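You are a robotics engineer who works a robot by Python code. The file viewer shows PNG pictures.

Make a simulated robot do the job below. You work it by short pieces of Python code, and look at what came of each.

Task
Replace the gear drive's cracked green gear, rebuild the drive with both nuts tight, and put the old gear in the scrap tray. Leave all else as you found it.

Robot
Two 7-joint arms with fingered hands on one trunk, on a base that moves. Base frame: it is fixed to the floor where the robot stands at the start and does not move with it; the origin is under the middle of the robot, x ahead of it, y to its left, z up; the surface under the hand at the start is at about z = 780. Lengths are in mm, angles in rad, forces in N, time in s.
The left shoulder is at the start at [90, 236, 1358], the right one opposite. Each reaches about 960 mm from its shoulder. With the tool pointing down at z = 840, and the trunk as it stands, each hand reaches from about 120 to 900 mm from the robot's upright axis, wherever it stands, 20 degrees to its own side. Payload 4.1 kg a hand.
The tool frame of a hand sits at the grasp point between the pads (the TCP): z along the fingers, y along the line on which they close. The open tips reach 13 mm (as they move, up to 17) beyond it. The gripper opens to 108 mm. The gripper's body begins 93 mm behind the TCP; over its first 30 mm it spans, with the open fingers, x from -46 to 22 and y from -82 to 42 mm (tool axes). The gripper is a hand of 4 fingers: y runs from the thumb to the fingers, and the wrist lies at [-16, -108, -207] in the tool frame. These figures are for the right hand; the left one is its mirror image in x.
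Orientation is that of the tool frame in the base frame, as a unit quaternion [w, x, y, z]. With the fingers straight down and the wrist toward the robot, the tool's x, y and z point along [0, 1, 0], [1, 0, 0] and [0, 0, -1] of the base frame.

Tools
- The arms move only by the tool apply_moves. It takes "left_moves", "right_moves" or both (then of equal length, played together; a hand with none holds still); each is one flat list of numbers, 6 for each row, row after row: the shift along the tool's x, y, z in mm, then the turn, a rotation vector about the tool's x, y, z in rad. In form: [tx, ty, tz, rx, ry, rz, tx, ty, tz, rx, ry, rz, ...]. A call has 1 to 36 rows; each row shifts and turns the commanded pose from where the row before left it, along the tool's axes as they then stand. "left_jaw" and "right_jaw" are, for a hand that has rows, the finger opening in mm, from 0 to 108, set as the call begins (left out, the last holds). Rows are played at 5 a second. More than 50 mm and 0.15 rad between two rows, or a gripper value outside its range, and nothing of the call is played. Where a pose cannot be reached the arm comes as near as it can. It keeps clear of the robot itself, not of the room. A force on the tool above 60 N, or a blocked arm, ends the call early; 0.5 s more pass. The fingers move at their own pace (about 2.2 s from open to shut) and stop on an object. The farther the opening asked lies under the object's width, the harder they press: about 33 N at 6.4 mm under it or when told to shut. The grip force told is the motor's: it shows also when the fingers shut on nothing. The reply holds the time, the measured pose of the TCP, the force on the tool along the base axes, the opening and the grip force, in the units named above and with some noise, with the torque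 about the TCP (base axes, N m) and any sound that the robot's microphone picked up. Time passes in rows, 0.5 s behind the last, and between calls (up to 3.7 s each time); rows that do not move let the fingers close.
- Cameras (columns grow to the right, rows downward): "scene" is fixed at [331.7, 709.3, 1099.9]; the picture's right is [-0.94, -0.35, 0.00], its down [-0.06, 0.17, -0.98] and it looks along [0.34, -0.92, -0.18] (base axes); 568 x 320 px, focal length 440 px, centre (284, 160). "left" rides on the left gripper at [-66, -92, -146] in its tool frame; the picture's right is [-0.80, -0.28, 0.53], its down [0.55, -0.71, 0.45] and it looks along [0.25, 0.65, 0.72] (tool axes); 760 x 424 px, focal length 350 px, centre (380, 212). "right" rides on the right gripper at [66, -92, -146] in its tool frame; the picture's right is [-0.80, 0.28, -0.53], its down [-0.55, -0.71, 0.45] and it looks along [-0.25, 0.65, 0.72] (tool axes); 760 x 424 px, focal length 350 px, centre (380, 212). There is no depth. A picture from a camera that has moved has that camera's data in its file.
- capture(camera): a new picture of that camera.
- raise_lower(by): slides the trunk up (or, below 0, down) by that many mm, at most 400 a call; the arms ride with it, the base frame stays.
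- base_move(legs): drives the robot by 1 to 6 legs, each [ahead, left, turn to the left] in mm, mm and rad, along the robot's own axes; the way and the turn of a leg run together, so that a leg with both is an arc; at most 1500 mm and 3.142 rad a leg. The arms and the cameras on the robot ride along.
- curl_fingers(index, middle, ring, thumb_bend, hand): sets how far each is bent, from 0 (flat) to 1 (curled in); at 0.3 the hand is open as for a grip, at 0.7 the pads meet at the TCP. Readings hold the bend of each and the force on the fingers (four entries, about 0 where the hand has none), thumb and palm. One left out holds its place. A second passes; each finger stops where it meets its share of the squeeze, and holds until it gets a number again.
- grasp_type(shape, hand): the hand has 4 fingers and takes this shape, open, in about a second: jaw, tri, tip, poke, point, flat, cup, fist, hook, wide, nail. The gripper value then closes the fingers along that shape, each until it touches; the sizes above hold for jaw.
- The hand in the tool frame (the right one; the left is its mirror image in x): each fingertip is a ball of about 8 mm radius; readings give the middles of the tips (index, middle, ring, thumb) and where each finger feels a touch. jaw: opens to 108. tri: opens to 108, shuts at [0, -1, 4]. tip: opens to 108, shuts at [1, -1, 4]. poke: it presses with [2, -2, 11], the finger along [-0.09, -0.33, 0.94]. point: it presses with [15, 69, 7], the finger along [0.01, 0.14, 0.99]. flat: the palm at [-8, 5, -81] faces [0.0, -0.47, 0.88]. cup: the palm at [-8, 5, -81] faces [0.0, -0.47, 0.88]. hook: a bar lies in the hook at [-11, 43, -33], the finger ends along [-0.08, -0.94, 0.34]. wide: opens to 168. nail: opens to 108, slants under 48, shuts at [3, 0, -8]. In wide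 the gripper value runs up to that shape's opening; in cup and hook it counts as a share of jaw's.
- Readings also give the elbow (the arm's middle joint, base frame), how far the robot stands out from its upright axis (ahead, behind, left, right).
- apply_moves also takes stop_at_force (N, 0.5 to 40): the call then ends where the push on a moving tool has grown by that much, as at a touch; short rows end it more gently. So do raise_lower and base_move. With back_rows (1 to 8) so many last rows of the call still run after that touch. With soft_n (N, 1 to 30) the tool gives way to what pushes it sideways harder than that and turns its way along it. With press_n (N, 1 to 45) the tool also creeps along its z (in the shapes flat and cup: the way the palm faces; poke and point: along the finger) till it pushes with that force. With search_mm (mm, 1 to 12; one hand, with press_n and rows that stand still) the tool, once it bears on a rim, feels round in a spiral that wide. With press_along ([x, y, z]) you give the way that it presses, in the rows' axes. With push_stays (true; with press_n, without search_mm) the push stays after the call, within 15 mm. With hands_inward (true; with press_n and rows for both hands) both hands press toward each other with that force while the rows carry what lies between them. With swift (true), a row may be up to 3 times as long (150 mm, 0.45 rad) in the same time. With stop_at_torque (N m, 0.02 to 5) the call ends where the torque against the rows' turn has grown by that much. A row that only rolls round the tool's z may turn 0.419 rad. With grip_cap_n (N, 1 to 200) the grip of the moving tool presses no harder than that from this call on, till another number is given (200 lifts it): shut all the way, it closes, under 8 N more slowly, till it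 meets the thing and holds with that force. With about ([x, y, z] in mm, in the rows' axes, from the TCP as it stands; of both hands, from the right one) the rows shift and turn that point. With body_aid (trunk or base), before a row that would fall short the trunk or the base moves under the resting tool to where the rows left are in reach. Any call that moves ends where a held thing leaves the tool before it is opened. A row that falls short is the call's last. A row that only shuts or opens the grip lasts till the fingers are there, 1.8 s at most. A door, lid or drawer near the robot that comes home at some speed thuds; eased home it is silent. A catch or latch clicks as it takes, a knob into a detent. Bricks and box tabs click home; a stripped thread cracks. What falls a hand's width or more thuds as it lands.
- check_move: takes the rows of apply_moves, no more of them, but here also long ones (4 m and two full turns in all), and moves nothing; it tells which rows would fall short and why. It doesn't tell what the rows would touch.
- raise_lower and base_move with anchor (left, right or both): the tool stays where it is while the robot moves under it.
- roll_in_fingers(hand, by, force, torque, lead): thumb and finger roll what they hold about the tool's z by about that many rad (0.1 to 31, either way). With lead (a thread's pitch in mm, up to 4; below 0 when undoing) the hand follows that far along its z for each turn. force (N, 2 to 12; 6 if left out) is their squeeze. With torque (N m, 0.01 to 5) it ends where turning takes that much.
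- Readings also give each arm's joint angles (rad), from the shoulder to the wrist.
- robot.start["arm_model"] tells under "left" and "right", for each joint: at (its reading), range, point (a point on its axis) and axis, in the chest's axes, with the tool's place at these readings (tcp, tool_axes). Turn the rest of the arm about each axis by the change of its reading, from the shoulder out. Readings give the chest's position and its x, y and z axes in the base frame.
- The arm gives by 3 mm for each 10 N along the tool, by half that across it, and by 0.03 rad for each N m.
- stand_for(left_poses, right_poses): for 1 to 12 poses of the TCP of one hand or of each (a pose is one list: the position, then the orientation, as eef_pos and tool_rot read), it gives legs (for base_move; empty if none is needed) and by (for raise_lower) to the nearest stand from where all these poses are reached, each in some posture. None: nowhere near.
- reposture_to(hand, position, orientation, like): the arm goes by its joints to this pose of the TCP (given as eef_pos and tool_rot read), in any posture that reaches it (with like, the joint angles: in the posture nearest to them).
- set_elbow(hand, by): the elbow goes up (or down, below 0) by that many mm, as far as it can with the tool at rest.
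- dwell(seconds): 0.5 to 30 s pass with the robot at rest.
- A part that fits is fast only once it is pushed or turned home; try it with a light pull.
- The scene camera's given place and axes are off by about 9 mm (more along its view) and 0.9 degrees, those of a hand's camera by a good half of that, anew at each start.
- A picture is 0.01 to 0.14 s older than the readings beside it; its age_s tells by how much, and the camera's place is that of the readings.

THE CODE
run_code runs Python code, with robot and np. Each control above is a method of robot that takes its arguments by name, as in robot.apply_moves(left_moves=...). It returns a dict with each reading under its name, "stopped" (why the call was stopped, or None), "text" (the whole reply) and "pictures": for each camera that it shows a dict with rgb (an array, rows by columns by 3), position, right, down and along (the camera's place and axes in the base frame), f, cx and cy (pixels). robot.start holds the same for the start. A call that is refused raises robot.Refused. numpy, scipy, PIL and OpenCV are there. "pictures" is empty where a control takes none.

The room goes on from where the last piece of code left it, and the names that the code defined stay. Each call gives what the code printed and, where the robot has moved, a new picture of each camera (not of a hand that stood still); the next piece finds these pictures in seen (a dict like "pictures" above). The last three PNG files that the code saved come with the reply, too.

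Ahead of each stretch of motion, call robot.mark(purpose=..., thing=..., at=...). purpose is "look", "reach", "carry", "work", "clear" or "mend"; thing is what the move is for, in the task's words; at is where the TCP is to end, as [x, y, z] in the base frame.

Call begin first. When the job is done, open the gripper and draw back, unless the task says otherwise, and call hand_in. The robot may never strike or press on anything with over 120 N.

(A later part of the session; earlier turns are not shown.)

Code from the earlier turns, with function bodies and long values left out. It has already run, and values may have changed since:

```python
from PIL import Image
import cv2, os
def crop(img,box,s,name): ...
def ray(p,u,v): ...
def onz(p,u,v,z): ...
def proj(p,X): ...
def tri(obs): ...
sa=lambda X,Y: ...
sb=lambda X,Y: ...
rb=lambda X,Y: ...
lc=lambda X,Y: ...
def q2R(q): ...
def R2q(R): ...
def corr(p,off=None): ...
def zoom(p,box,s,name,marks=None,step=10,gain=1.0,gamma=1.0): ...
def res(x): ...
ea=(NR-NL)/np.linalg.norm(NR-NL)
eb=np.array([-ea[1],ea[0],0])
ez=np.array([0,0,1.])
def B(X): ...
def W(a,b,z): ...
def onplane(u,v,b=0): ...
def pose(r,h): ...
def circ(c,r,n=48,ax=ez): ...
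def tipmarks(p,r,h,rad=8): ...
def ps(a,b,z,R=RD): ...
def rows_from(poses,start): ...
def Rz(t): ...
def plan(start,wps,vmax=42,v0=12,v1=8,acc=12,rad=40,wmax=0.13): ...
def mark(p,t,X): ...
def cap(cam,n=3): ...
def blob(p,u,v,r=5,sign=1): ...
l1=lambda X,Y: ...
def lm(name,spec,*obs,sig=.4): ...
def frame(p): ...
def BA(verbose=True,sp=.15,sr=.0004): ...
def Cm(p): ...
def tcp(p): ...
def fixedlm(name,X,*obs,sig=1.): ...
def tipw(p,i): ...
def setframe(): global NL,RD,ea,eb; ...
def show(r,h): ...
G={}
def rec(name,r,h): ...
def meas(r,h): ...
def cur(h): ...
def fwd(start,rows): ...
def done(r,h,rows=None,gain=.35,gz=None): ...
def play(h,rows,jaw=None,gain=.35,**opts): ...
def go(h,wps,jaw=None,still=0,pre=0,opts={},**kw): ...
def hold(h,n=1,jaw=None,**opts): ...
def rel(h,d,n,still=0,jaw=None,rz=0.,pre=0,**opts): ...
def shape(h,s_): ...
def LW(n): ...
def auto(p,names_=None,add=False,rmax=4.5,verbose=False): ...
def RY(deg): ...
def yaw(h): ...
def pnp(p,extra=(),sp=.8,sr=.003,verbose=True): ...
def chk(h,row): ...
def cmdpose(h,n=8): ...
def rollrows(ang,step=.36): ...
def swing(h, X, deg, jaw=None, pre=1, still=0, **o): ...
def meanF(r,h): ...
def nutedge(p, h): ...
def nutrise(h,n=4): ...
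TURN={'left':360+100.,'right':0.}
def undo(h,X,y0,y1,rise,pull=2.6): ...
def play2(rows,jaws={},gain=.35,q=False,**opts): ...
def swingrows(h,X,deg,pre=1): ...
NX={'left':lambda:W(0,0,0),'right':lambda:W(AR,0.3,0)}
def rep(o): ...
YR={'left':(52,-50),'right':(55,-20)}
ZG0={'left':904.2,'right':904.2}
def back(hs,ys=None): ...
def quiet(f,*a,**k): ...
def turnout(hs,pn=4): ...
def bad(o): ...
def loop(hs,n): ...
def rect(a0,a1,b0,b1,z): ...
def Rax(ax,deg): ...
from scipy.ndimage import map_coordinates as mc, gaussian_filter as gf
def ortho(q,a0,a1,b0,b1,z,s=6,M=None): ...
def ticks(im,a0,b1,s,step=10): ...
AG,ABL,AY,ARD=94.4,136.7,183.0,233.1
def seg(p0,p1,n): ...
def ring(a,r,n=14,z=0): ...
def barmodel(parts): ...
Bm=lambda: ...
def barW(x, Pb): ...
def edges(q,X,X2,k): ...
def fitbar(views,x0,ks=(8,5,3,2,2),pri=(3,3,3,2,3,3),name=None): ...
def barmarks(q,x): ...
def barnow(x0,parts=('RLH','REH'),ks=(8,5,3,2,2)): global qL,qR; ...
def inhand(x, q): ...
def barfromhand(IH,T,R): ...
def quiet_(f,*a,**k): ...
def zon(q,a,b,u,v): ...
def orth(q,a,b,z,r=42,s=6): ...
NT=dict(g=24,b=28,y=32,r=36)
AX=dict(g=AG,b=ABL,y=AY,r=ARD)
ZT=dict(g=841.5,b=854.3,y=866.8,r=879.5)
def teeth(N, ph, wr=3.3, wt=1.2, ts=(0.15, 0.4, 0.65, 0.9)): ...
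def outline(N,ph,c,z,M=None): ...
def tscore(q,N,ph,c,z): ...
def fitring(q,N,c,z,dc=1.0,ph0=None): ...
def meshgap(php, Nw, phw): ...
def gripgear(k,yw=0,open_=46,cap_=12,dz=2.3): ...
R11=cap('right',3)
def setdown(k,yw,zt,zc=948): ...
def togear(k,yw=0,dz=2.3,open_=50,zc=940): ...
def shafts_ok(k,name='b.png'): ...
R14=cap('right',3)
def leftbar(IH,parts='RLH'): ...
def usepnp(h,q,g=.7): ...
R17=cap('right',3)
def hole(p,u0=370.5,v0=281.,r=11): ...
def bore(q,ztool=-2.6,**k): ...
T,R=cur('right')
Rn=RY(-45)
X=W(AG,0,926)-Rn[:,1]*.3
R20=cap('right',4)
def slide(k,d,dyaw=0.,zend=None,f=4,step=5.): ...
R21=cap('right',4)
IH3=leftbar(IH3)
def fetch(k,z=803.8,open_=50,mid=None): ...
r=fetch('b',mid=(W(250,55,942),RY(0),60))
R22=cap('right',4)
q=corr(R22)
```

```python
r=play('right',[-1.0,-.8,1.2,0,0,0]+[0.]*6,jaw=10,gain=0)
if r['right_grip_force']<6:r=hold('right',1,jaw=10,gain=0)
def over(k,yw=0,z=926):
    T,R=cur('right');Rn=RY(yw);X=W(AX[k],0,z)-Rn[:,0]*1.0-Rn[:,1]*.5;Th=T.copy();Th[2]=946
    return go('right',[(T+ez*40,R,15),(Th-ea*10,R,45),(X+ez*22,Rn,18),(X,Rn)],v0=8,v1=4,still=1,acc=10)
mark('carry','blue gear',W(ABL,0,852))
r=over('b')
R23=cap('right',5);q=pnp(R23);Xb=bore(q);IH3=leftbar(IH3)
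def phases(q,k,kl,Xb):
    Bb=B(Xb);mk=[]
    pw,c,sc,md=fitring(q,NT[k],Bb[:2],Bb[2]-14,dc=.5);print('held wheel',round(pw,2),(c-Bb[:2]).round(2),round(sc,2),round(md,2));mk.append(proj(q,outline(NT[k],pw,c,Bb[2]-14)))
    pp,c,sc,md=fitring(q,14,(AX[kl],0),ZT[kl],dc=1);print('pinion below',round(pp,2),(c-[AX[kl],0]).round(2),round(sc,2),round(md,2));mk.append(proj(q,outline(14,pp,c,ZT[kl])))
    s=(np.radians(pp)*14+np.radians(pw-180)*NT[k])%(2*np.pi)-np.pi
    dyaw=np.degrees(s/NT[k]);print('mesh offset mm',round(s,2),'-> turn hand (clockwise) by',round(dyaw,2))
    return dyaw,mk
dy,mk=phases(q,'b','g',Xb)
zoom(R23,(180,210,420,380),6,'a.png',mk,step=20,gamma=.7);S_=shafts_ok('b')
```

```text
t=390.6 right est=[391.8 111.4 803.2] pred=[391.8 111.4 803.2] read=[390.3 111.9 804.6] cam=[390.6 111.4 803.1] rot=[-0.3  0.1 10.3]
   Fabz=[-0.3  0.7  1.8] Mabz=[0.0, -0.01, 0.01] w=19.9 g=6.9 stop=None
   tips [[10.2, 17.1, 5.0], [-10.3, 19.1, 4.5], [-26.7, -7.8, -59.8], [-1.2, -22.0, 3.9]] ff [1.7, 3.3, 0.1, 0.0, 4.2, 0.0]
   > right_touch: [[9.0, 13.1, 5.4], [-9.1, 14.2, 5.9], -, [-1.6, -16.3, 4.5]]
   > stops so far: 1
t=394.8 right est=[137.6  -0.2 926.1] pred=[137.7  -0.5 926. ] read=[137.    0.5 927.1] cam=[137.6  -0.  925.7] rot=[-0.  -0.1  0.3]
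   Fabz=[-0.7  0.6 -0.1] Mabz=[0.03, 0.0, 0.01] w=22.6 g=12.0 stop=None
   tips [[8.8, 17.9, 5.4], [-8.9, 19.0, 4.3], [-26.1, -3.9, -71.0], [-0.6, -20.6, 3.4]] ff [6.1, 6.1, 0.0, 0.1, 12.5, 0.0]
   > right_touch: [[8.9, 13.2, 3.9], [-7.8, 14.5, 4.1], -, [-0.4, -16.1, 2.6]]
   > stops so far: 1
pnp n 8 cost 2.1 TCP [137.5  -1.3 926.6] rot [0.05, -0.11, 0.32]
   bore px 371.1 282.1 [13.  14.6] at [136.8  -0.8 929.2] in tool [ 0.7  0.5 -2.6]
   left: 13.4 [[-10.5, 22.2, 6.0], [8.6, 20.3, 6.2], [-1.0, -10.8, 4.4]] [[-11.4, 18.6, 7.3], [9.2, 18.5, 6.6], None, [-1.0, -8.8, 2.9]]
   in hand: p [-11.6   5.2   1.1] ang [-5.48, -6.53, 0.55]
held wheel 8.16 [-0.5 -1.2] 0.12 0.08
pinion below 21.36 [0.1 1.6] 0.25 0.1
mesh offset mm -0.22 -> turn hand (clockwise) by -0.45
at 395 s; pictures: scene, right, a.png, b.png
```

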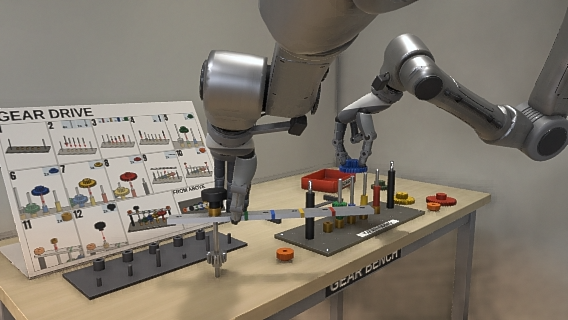

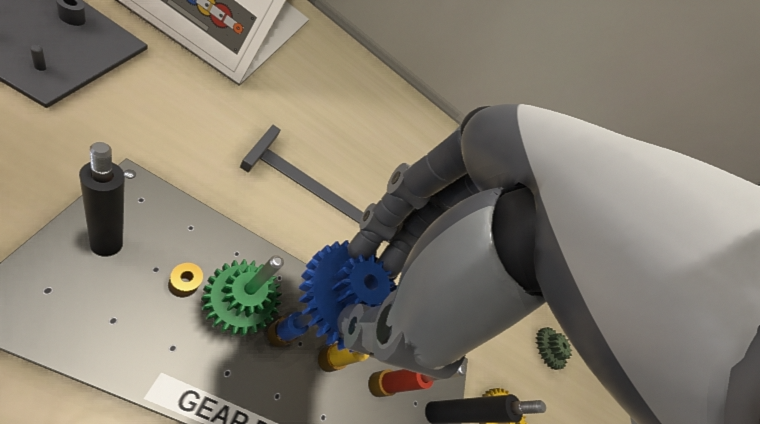

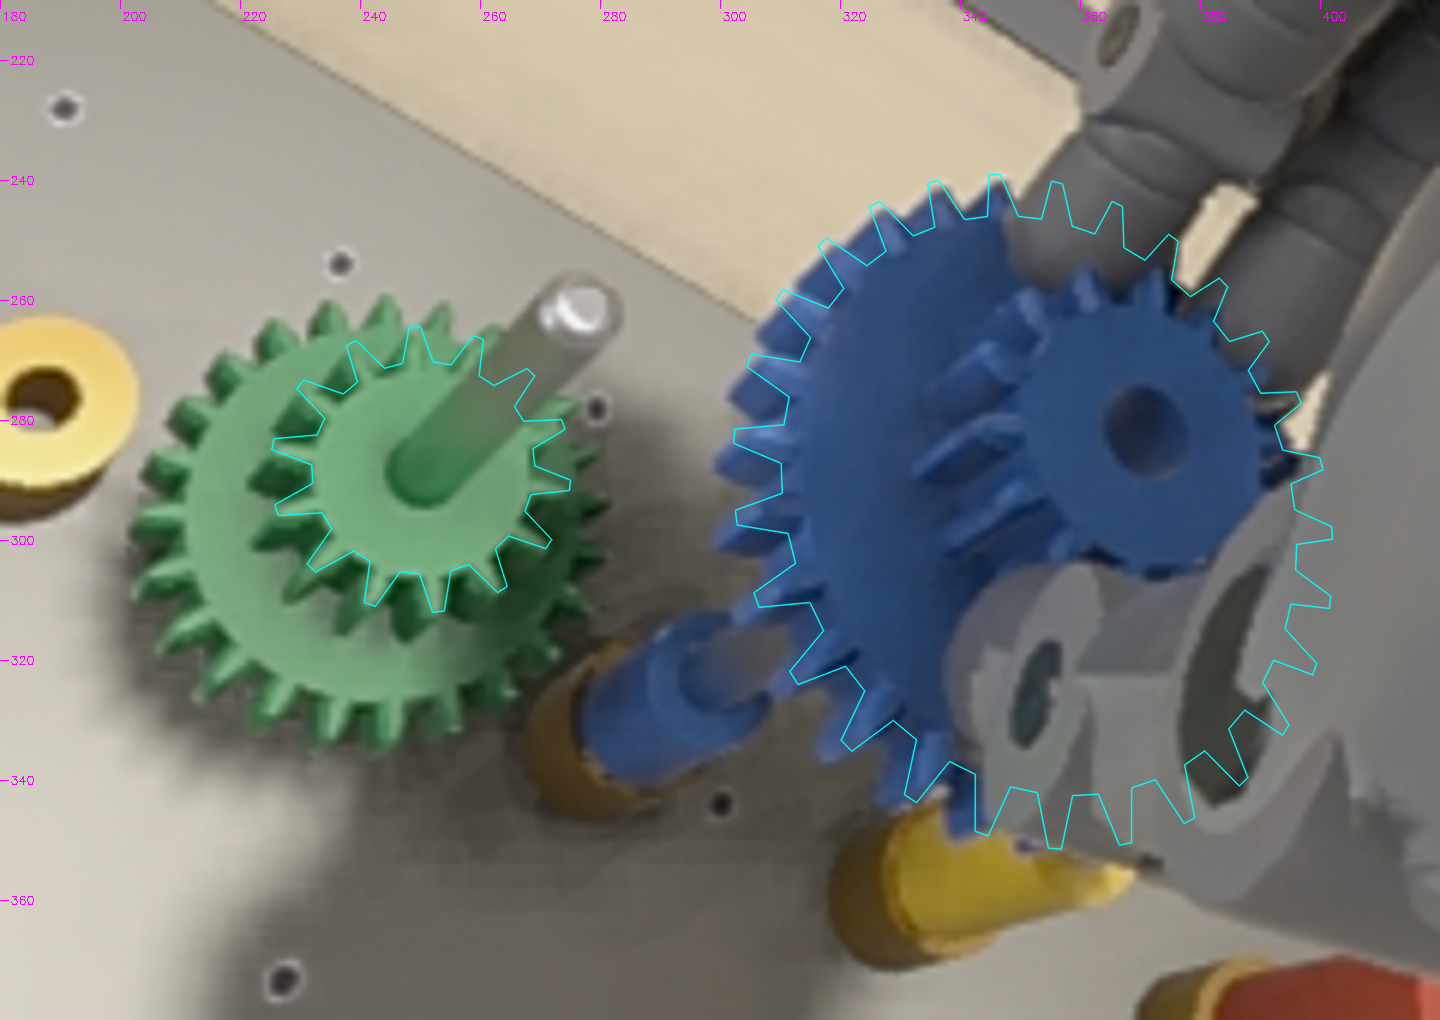

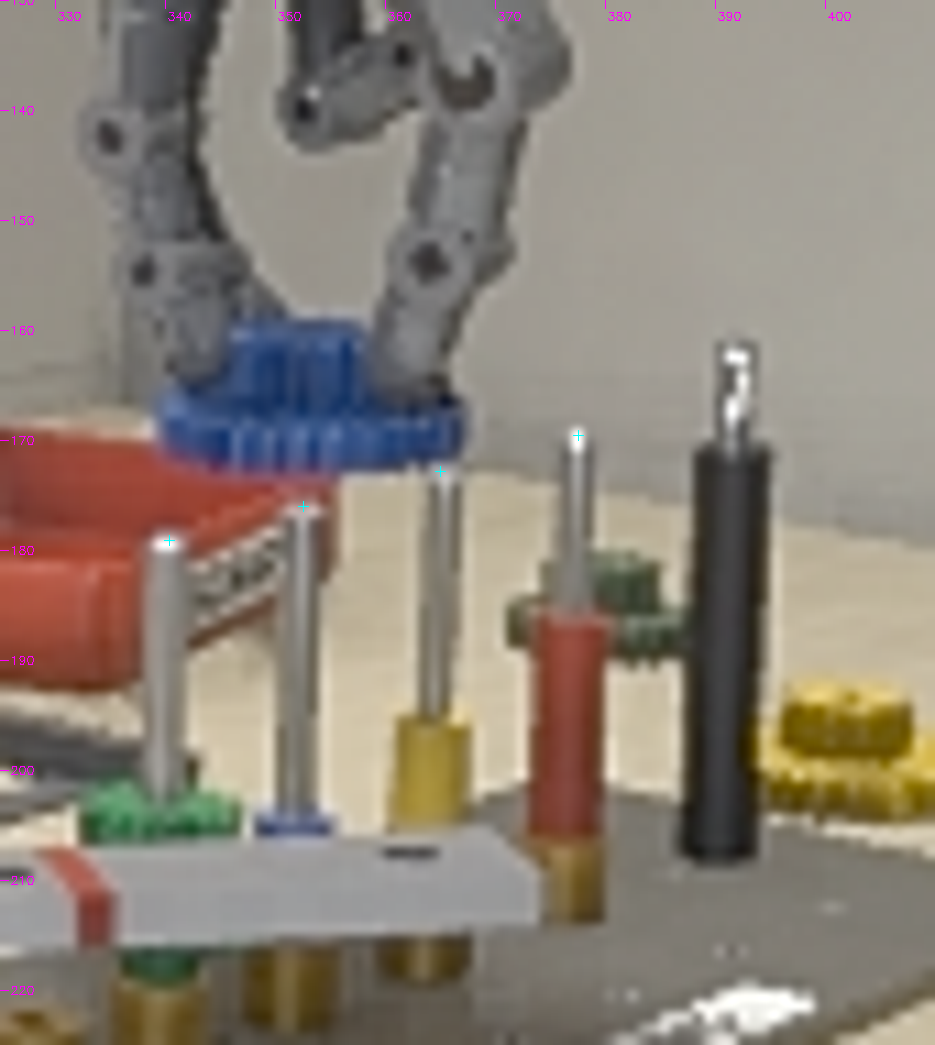

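```python
print(IH3); print(NX,ZG0,TURN,YR)
print({k:(v['Tp'].round(1),B(v['Tp']).round(1)) for k,v in G.items() if 'Tp' in v})
```

```text
(array([-11.6,   5.2,   1. ]), array([[-1. ,  0. ,  0.1],
       [ 0. ,  1. ,  0.1],
       [-0.1,  0.1, -1. ]]))
{'left': <function <lambda> at 0x7fbe0e8798a0>, 'right': <function <lambda> at 0x7fbe0e8611c0>} {'left': 904.2, 'right': 904.2} {'left': np.float64(1538.4978779650544), 'right': np.float64(1601.6015537350086)} {'left': (52, -42), 'right': (55, -20)}
{'nutL': (array([596.8,   7.7, 797.1]), array([-95.8, -26.1, 797.1])), 'nutR': (array([ 361. , -398.5,  797.2]), array([371.5, -73.1, 797.2])), 'r': (array([ 343.5, -480.4,  804.3]), array([453.3, -55.2, 804.3])), 'y': (array([ 440.3, -452.2,  804.1]), array([387.7,  21.3, 804.1])), 'b': (array([ 521.7, -493.2,  802.7]), array([391.4, 112.4, 802.7])), 'g': (array([ 516. , -575.9,  804.2]), array([469.1, 141.3, 804.2]))}
at 395 s; pictures: none, as the robot has not moved
```

```python
np.set_printoptions(precision=2,suppress=True)
mark('carry','blue gear',W(AX['b'],0,852))
r=slide('b',eb*0.6,dyaw=-0.45)
q=pnp(cap('right'));zoom(q,(220,150,560,400),3,'a.png',gamma=.8)
shafts_ok('b')
```

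```text
t=399.3 right est=[137.3    0.33 852.27] pred=[137.56   0.37 850.2 ] read=[137.34   0.25 852.4 ] cam=[137.12   0.4  852.14] rot=[ 0.03 -0.16 -0.26]
   Fabz=[-0.36 -0.17  0.3 ] Mabz=[-0.02, -0.05, -0.02] w=22.4 g=12.0 stop=stopped in row 19 (right hand): the force on the tool changed by as much as was asked; the commanded pose now lies on the row's line, as far along as the tool got
   tips [[10.1, 16.3, 3.4], [-9.9, 18.0, 4.7], [-26.1, -3.9, -71.0], [-0.6, -20.6, 3.4]] ff [6.4, 5.3, 0.1, 0.1, 12.6, 0.1]
   > right_touch: [[9.1, 11.6, 4.6], [-9.0, 12.8, 4.0], -, [-0.6, -15.7, 3.1]]
   > stops so far: 1
   > stopped in row 19 (right hand): the force on the tool changed by as much as was asked; the commanded pose now lies on the row's line, as far along as the tool got
pnp n 6 cost 1.0 TCP [137.44  -0.71 852.48] rot [0.14, -0.16, -0.18]
at 399 s; pictures: scene, right, a.png, b.png
```

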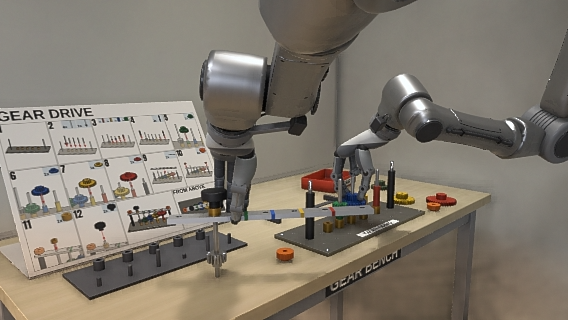

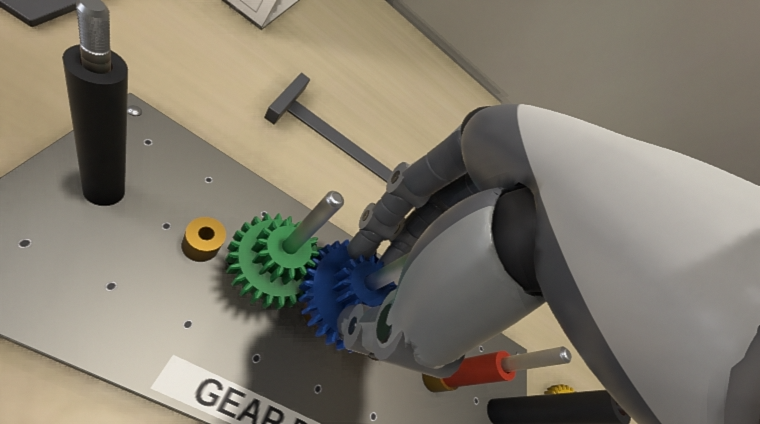

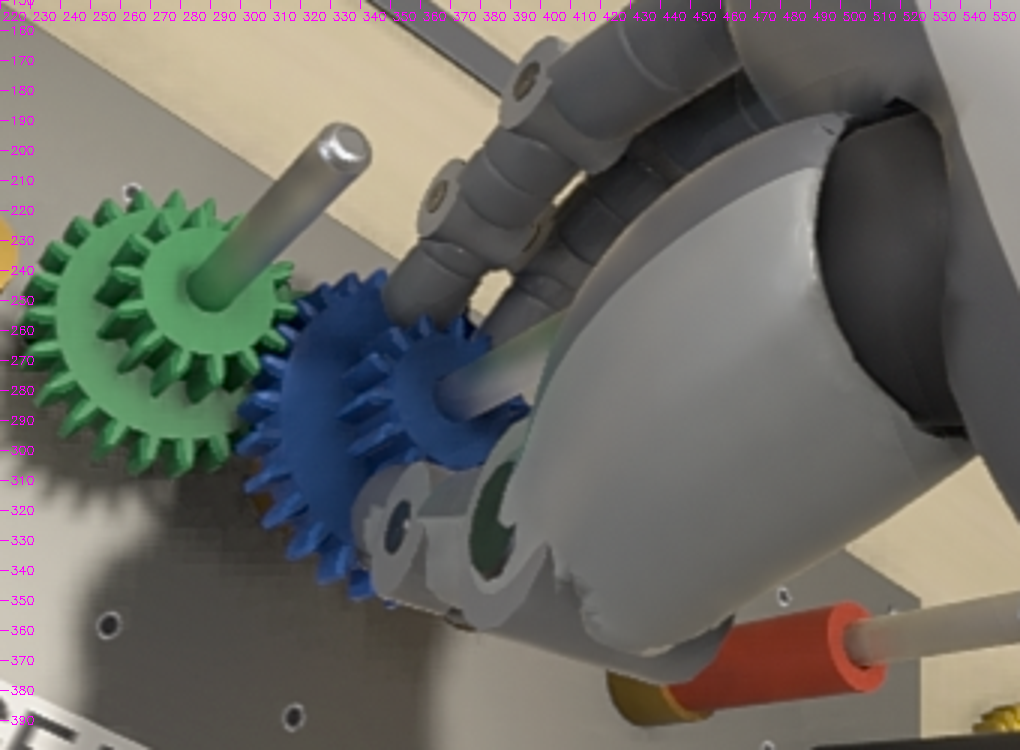

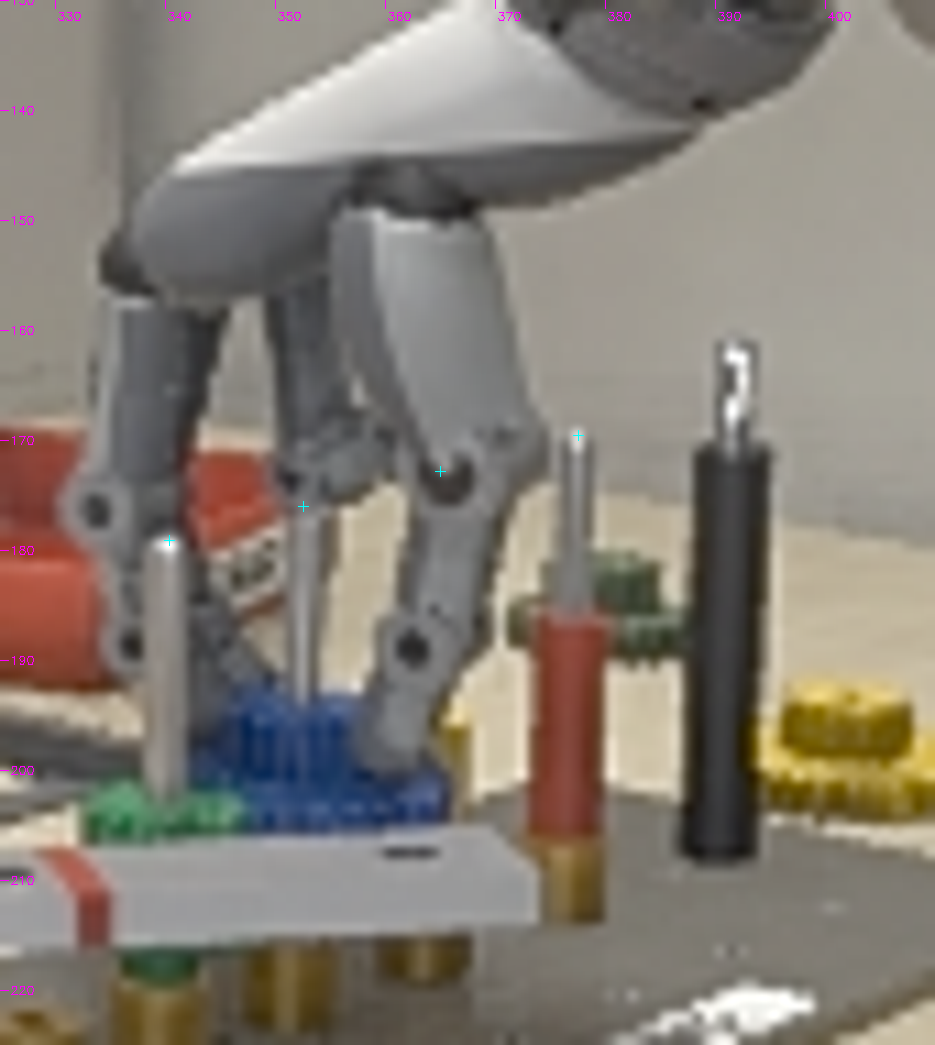

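```python
X=G['y']['Tp'].copy();X[2]=803.8
mark('reach','yellow gear',X)
r=fetch('y')
q=pnp(cap('right'));zoom(q,(240,170,520,400),4,'a.png',gamma=.8)
shafts_ok('b')
```

```text
t=404.2 right est=[387.65  21.42 803.15] pred=[387.7   21.34 803.8 ] read=[387.43  21.65 802.5 ] cam=[387.7   21.49 801.38] rot=[0.12 0.17 9.79]
   Fabz=[ 0.76  1.22 -0.1 ] Mabz=[-0.0, -0.04, 0.02] w=50.2 g=0.0 stop=None
   tips [[9.0, 33.4, 4.1], [-9.8, 33.4, 3.9], [-27.1, -8.1, -60.0], [-3.3, -34.1, 3.5]] ff [0.0, 0.3, 0.0, 0.1, 0.0, 0.0]
   > right_touch: [-, [-7.8, 31.3, 12.5], -, -]
   > stops so far: 1
elbow [ 546.63 -385.33 1020.5 ]
pnp n 1 cost 0.4 TCP [387.15  21.9  801.69] rot [0.06, 0.19, 9.76]
at 404 s; pictures: scene, right, a.png, b.png
```

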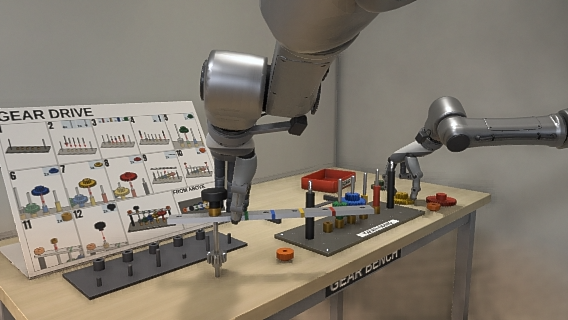

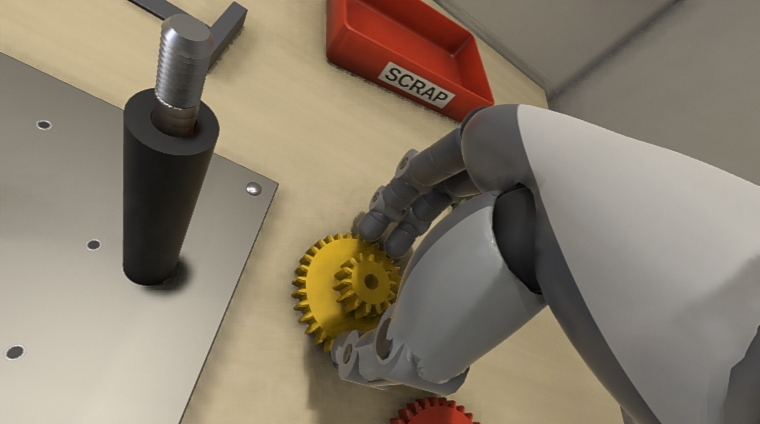

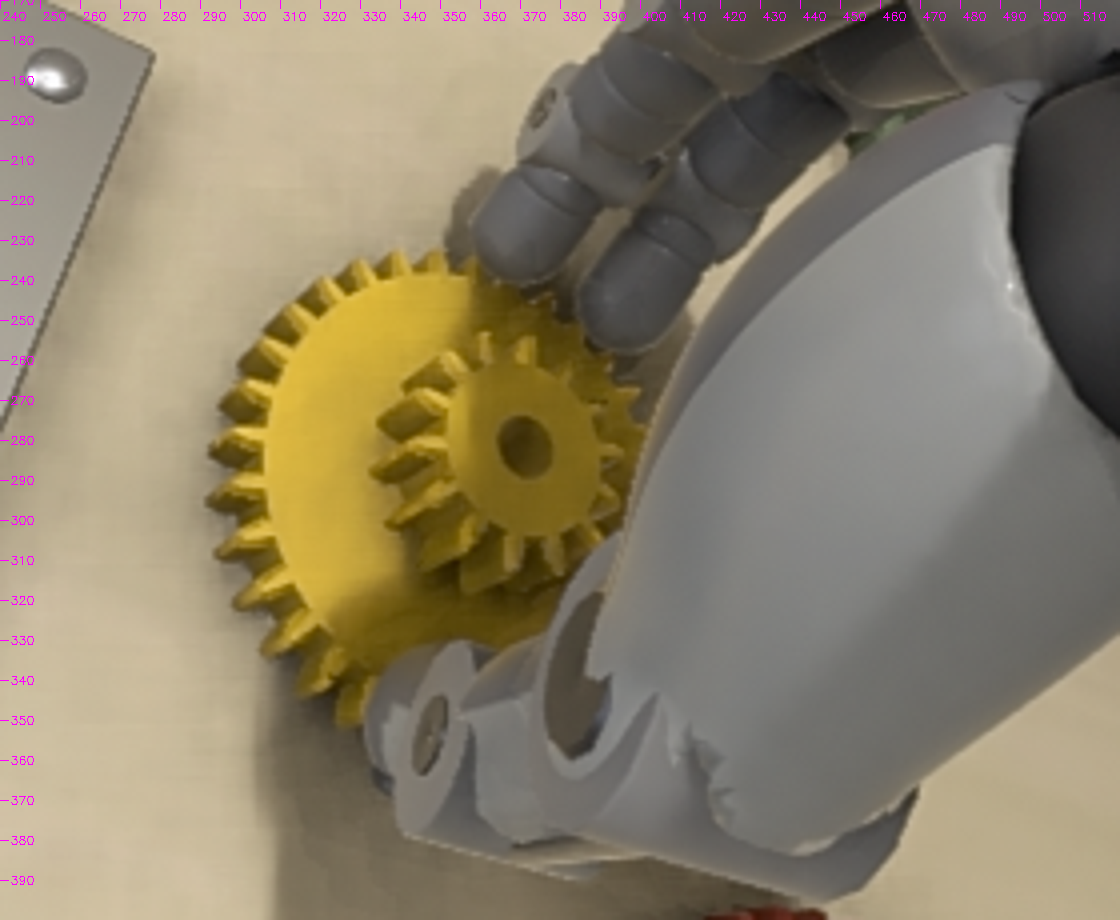

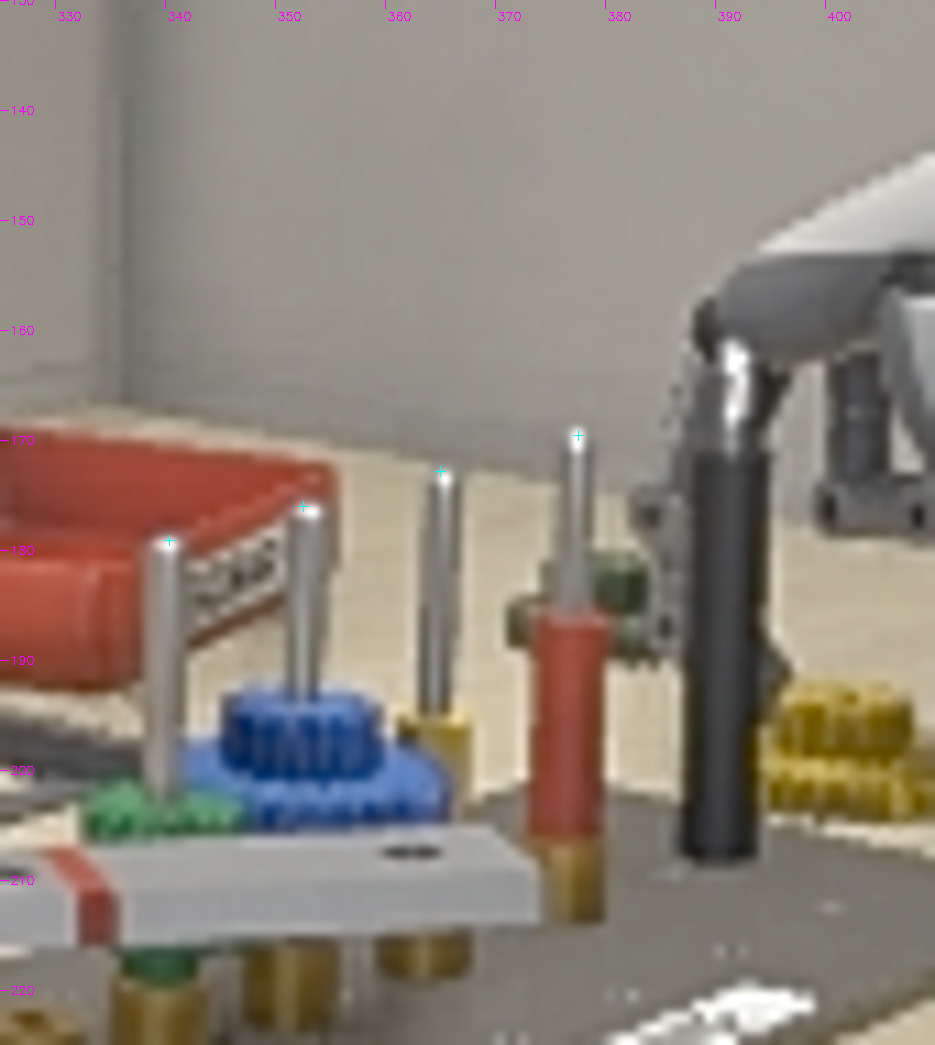

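```python
T,R=cur('right')
r=play('right',rows_from([(T+ez*1.3,R)],(T,R))+[0.]*6,jaw=10,gain=0)
q=cap('right');print(hole(q))
if r['right_width']>19 and not r['stopped']:
    mark('carry','yellow gear',W(AX['y'],0,926))
    r=over('y')
    q=pnp(cap('right',4));usepnp('right',q);Xb=bore(q);dy,mk=phases(q,'y','b',Xb)
    zoom(q,(230,170,520,400),4,'a.png',mk+[proj(q,W(AX['y'],0,894))],gamma=.8)
    shafts_ok('y')
```

```text
t=405.1 right est=[387.65  21.42 804.45] pred=[387.65  21.42 804.45] read=[387.59  21.28 803.3 ] cam=[387.82  20.05 803.01] rot=[0.09 0.23 9.8 ]
   Fabz=[-0.84 -0.82  0.  ] Mabz=[-0.03, -0.01, 0.01] w=29.8 g=10.1 stop=None
   tips [[9.1, 19.9, 4.5], [-9.3, 27.5, 3.5], [-27.1, -8.1, -60.0], [-0.8, -22.6, 2.8]] ff [0.9, 0.0, 0.1, 0.0, 0.8, 0.1]
   > right_touch: [[7.9, 14.8, 3.9], -, -, [-0.4, -14.2, 3.7]]
   > stops so far: 1
(371.2307434082031, 280.9711608886719, (12.745102882385254, 15.758842468261719))
t=408.4 right est=[184.07  -0.7  925.69] pred=[184.   -0.5 926. ] read=[185.03  -1.52 924.9 ] cam=[183.37  -0.6  925.35] rot=[-0.18  0.1  -0.07]
   Fabz=[ 0.13 -0.05 -0.4 ] Mabz=[0.02, -0.01, 0.02] w=26.0 g=8.7 stop=None
   tips [[9.1, 19.9, 4.5], [-8.3, 20.1, 3.4], [-28.0, -3.6, -71.7], [-1.0, -19.9, 2.8]] ff [4.3, 3.0, 0.0, 0.0, 7.1, 0.0]
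   > right_touch: [[7.7, 14.7, 3.6], [-8.7, 14.9, 2.9], -, [0.4, -14.8, 3.2]]
   > stops so far: 1
pnp n 6 cost 2.6 TCP [184.54  -1.79 926.48] rot [-0.13, 0.06, -0.03]
   bore px 371.5 280.1 [12.7 15.6] at [183.72  -0.25 929.08] in tool [ 0.82  1.55 -2.6 ]
held wheel 7.99 [-0.25 -0.71] 0.1 0.06
pinion below 2.5 [0.16 0.38] 0.26 0.11
mesh offset mm 1.93 -> turn hand (clockwise) by 3.46
at 408 s; pictures: scene, right, a.png, b.png
```

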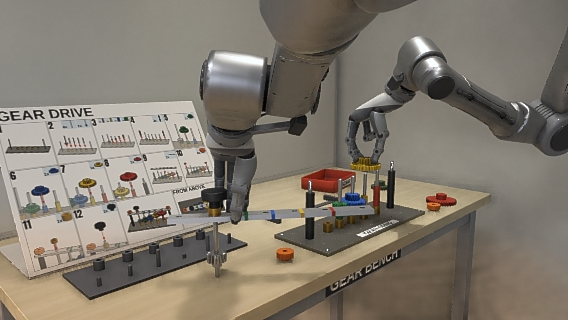

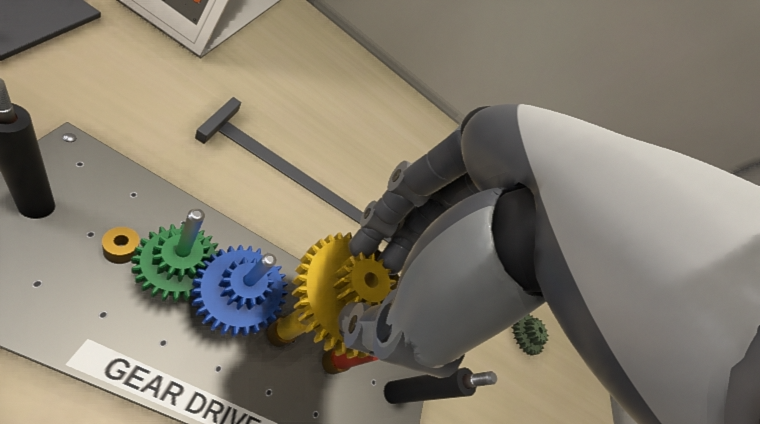

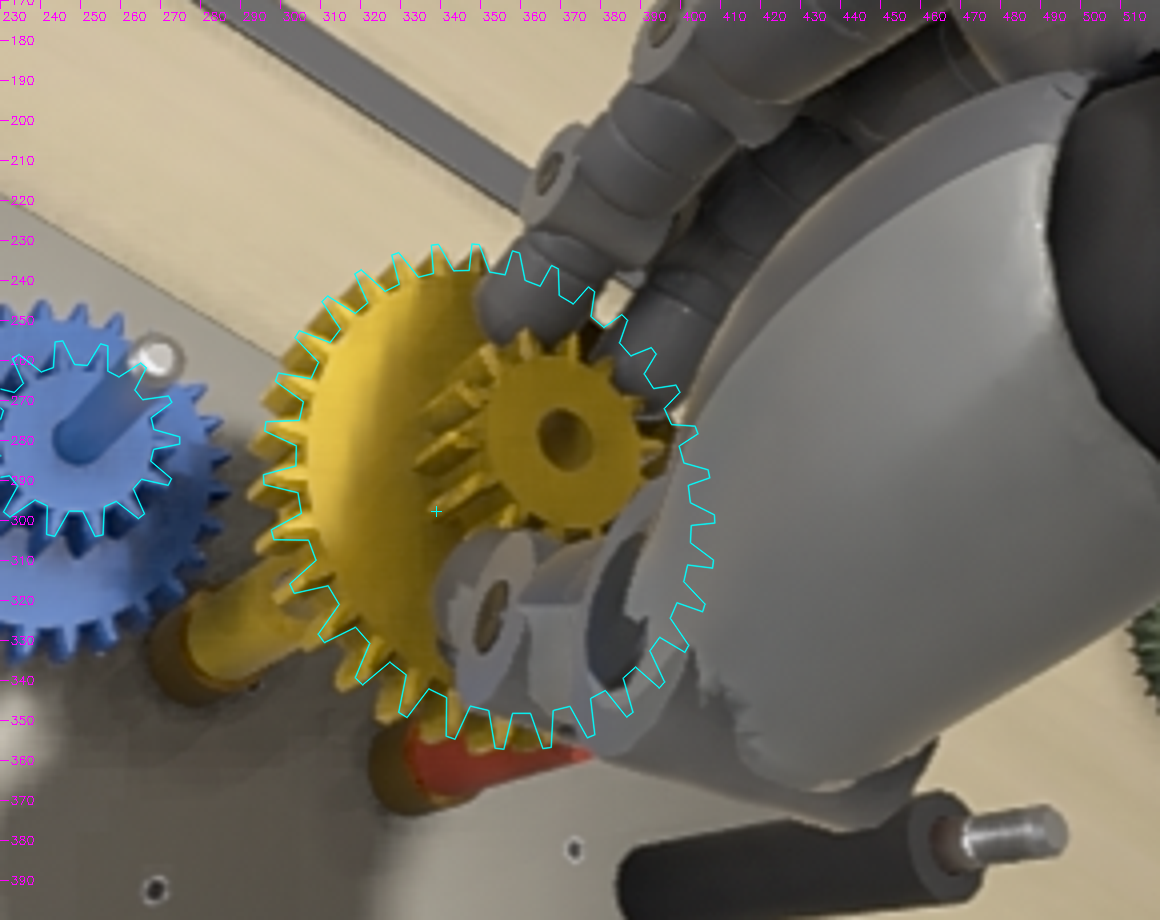

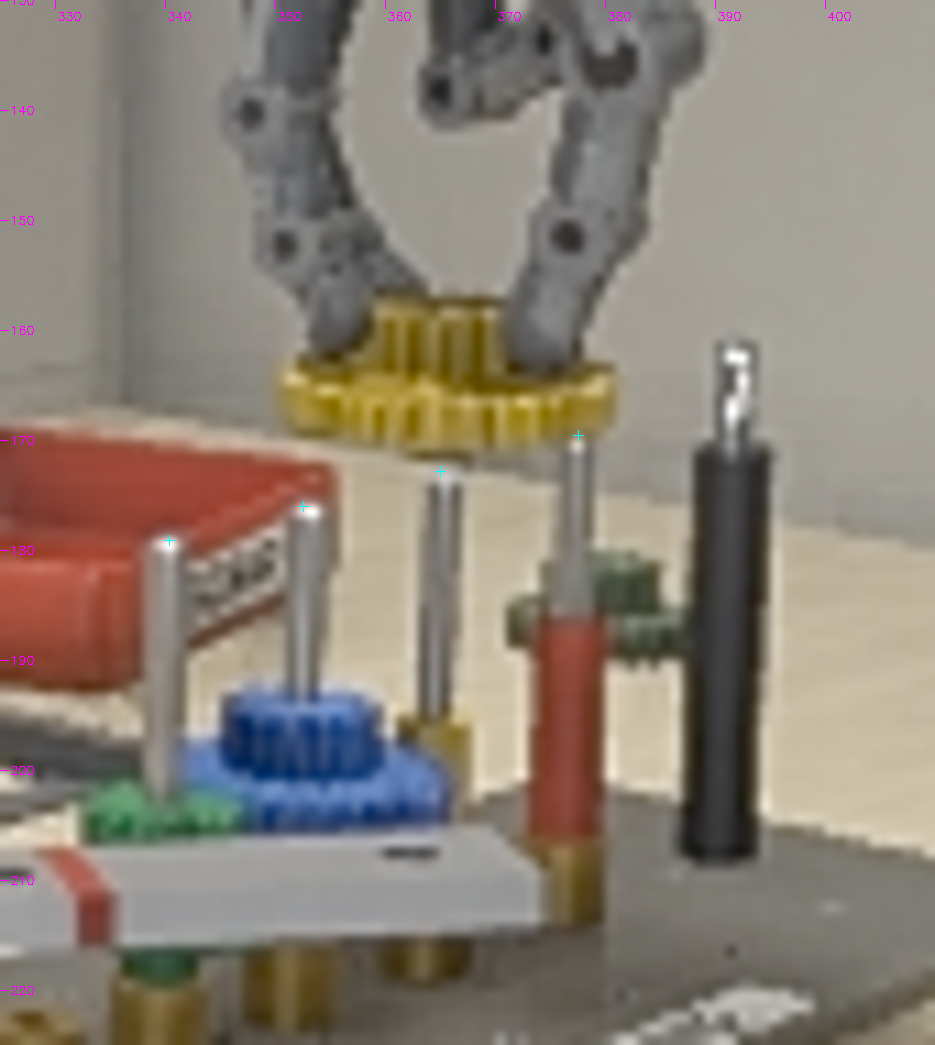

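```python
zoom(q,(280,225,370,365),8,'a.png',mk,gamma=.8)
zoom(q,(280,225,370,365),8,'b.png',None,gamma=.8)
Bb=B(Xb)
for dz in (-13,-14,-15):
    print(dz,fitring(q,32,Bb[:2],Bb[2]+dz,dc=1))
```

```text
-13 (np.float64(7.95439154245304), array([183.01,  -1.37]), np.float64(0.09787277929057177), np.float64(0.05687175704784636))
-14 (np.float64(8.74535296765579), array([182.75,  -0.53]), np.float64(0.09927532212097037), np.float64(0.060566855656530104))
-15 (np.float64(9.105151233499797), array([183.2,  -0.8]), np.float64(0.09342621102425717), np.float64(0.06528396292409389))
at 408 s; pictures: a.png, b.png
```

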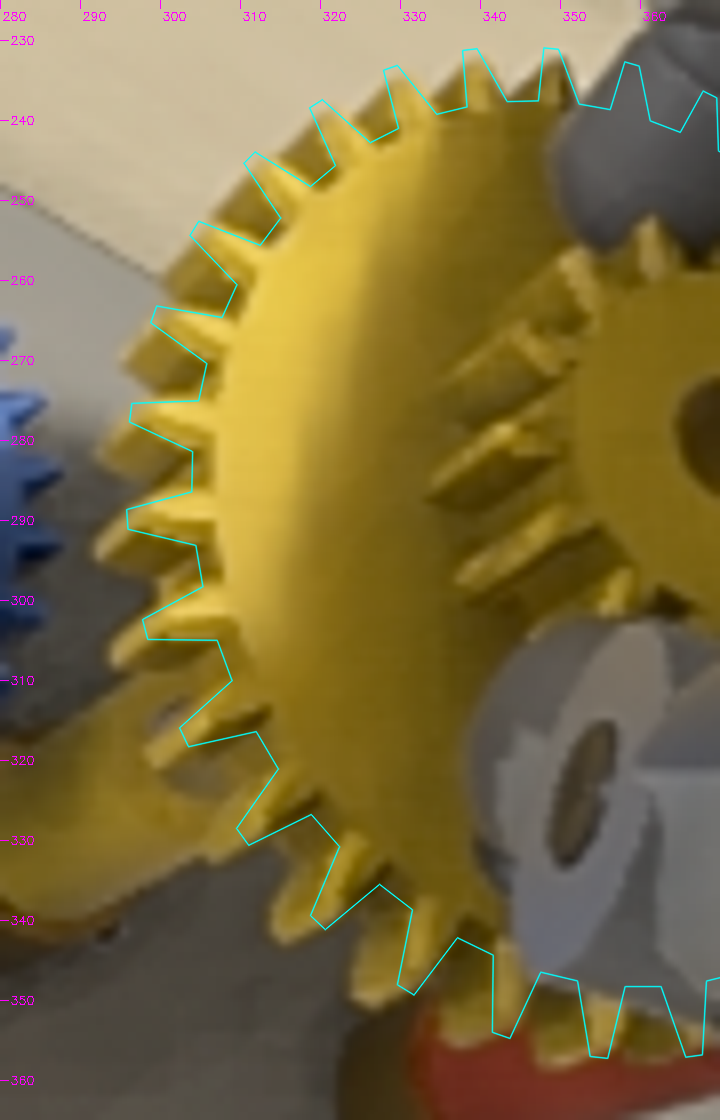

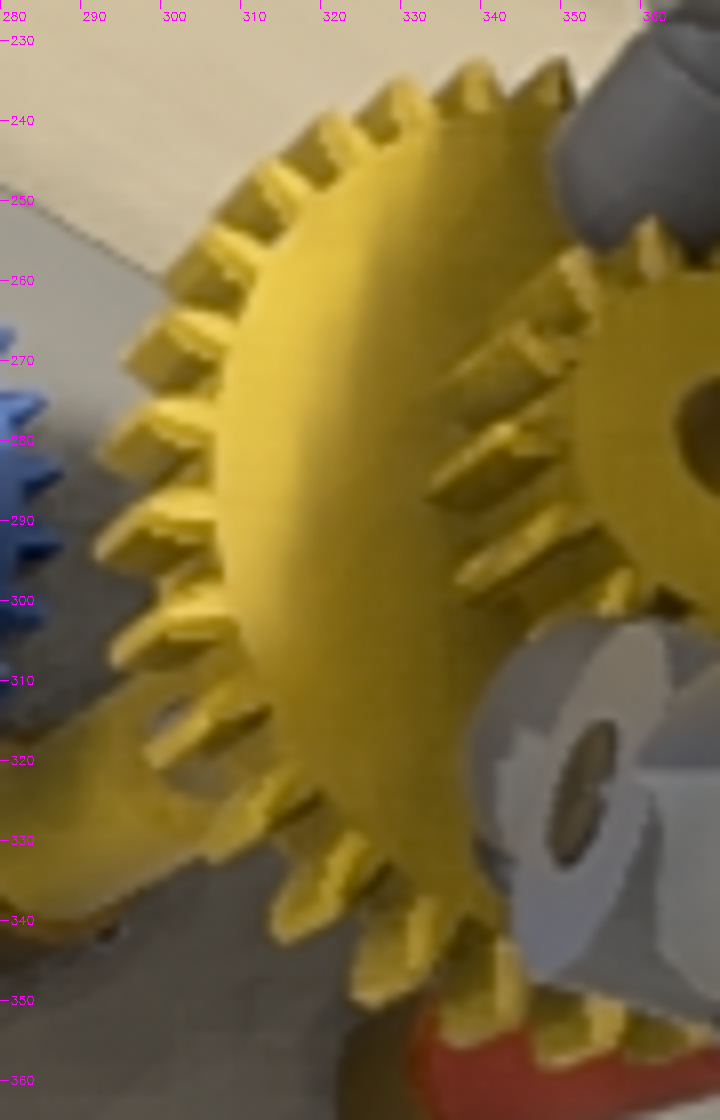

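```python
C=B(q['position']);print('cam',C)
def tipang(q,u,v,c,r):
    # where the vertical plane of this pixel meets the circle r about c (near side)
    C=B(q['position'])[:2];P=B(onz(q,u,v,900))[:2];d=(P-C)/np.linalg.norm(P-C);m=C-c
    t=-m@d-np.sqrt((m@d)**2-m@m+r*r);X=C+t*d-c
    Z=B(q['position'])[2]+(900-B(q['position'])[2])*t/np.linalg.norm(P-C)
    return np.degrees(np.arctan2(X[1],X[0]))%360,Z
for u,v in [(292.3,282),(292,294),(294,307),(298.3,319.7),(305.8,331.5),(315,341.7),(325.5,350),(299.5,276),(300,288),(302.5,300.5),(307,313),(314,325),(322.5,336)]:
    an,Z=tipang(q,u,v,Bb[:2],33.8);print(u,v,round(an,2),round(an%11.25,2),round(Z,1))
print(Bb)
im=ortho(q,140,200,-40,40,Bb[2]-14,s=12);Image.fromarray(im).save('a.png')
im=ortho(q,110,170,-30,30,ZT['b'],s=14)
o=outline(14,2.5,np.array([AX['b']+.16,.38]),ZT['b']);P_=np.array([B(x)[:2] for x in o]);P_=np.stack([(P_[:,0]-110)*14,(30-P_[:,1])*14],1)
cv2.polylines(im,[np.round(P_*16).astype(np.int32)],False,(0,255,255),1,cv2.LINE_AA,4);Image.fromarray(im).save('b.png')
```

```text
cam [ 123.4   -89.37 1073.55]
292.3 282 200.96 9.71 908.1
292 294 211.25 8.75 907.9
294 307 222.15 8.4 907.7
298.3 319.7 233.02 8.02 907.4
305.8 331.5 244.34 8.09 908.0
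315 341.7 255.54 8.04 908.1
325.5 350 266.96 8.21 907.8
299.5 276 201.14 9.89 917.9
300 288 211.51 9.01 918.6
302.5 300.5 221.82 8.07 918.9
307 313 232.16 7.16 918.9
314 325 242.87 6.62 919.1
322.5 336 253.78 6.28 918.6
[183.72  -0.25 929.08]
at 408 s; pictures: a.png, b.png
```

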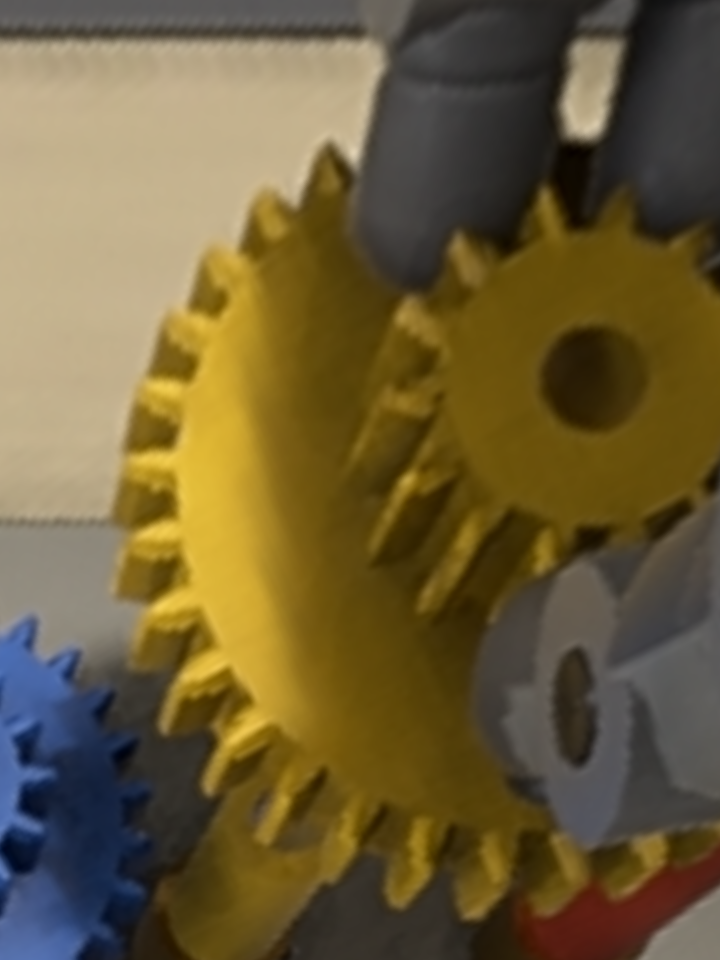

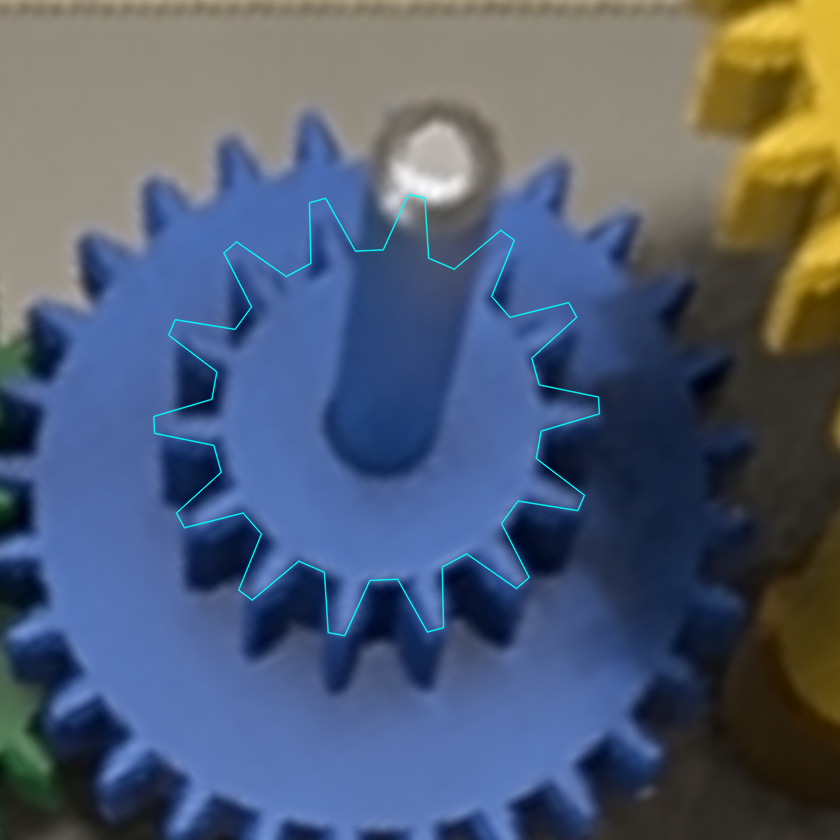

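```python
mark('carry','yellow gear',W(AX['y'],0,864.3))
r=slide('y',-ea*0.4+eb*0.25,dyaw=3.8)
q=pnp(cap('right'));zoom(q,(180,150,520,400),3,'a.png',gamma=.8)
shafts_ok('y')
```

```text
t=410.0 right est=[183.35   0.55 913.99] pred=[184.    -1.21 862.7 ] read=[183.52   2.3  913.8 ] cam=[182.86  -0.31 914.18] rot=[-0.08  0.17  3.76]
   Fabz=[-0.08  0.18  0.  ] Mabz=[0.0, 0.0, -0.03] w=25.4 g=10.1 stop=stopped in row 6 (right hand): the force on the tool changed by as much as was asked; the commanded pose now lies on the row's line, as far along as the tool got
   tips [[10.2, 18.5, 4.4], [-9.5, 20.1, 2.7], [-28.0, -3.6, -71.7], [-1.0, -19.9, 2.8]] ff [5.5, 2.6, 0.1, 0.0, 8.5, 0.1]
   > right_touch: [[8.6, 14.2, 4.1], [-9.7, 14.5, 3.5], -, [0.2, -14.2, 3.8]]
   > stops so far: 1
   > stopped in row 6 (right hand): the force on the tool changed by as much as was asked; the commanded pose now lies on the row's line, as far along as the tool got
pnp n 7 cost 7.7 TCP [183.63  -1.65 915.61] rot [-0.02, 0.03, 3.78]
at 410 s; pictures: scene, right, a.png, b.png
```

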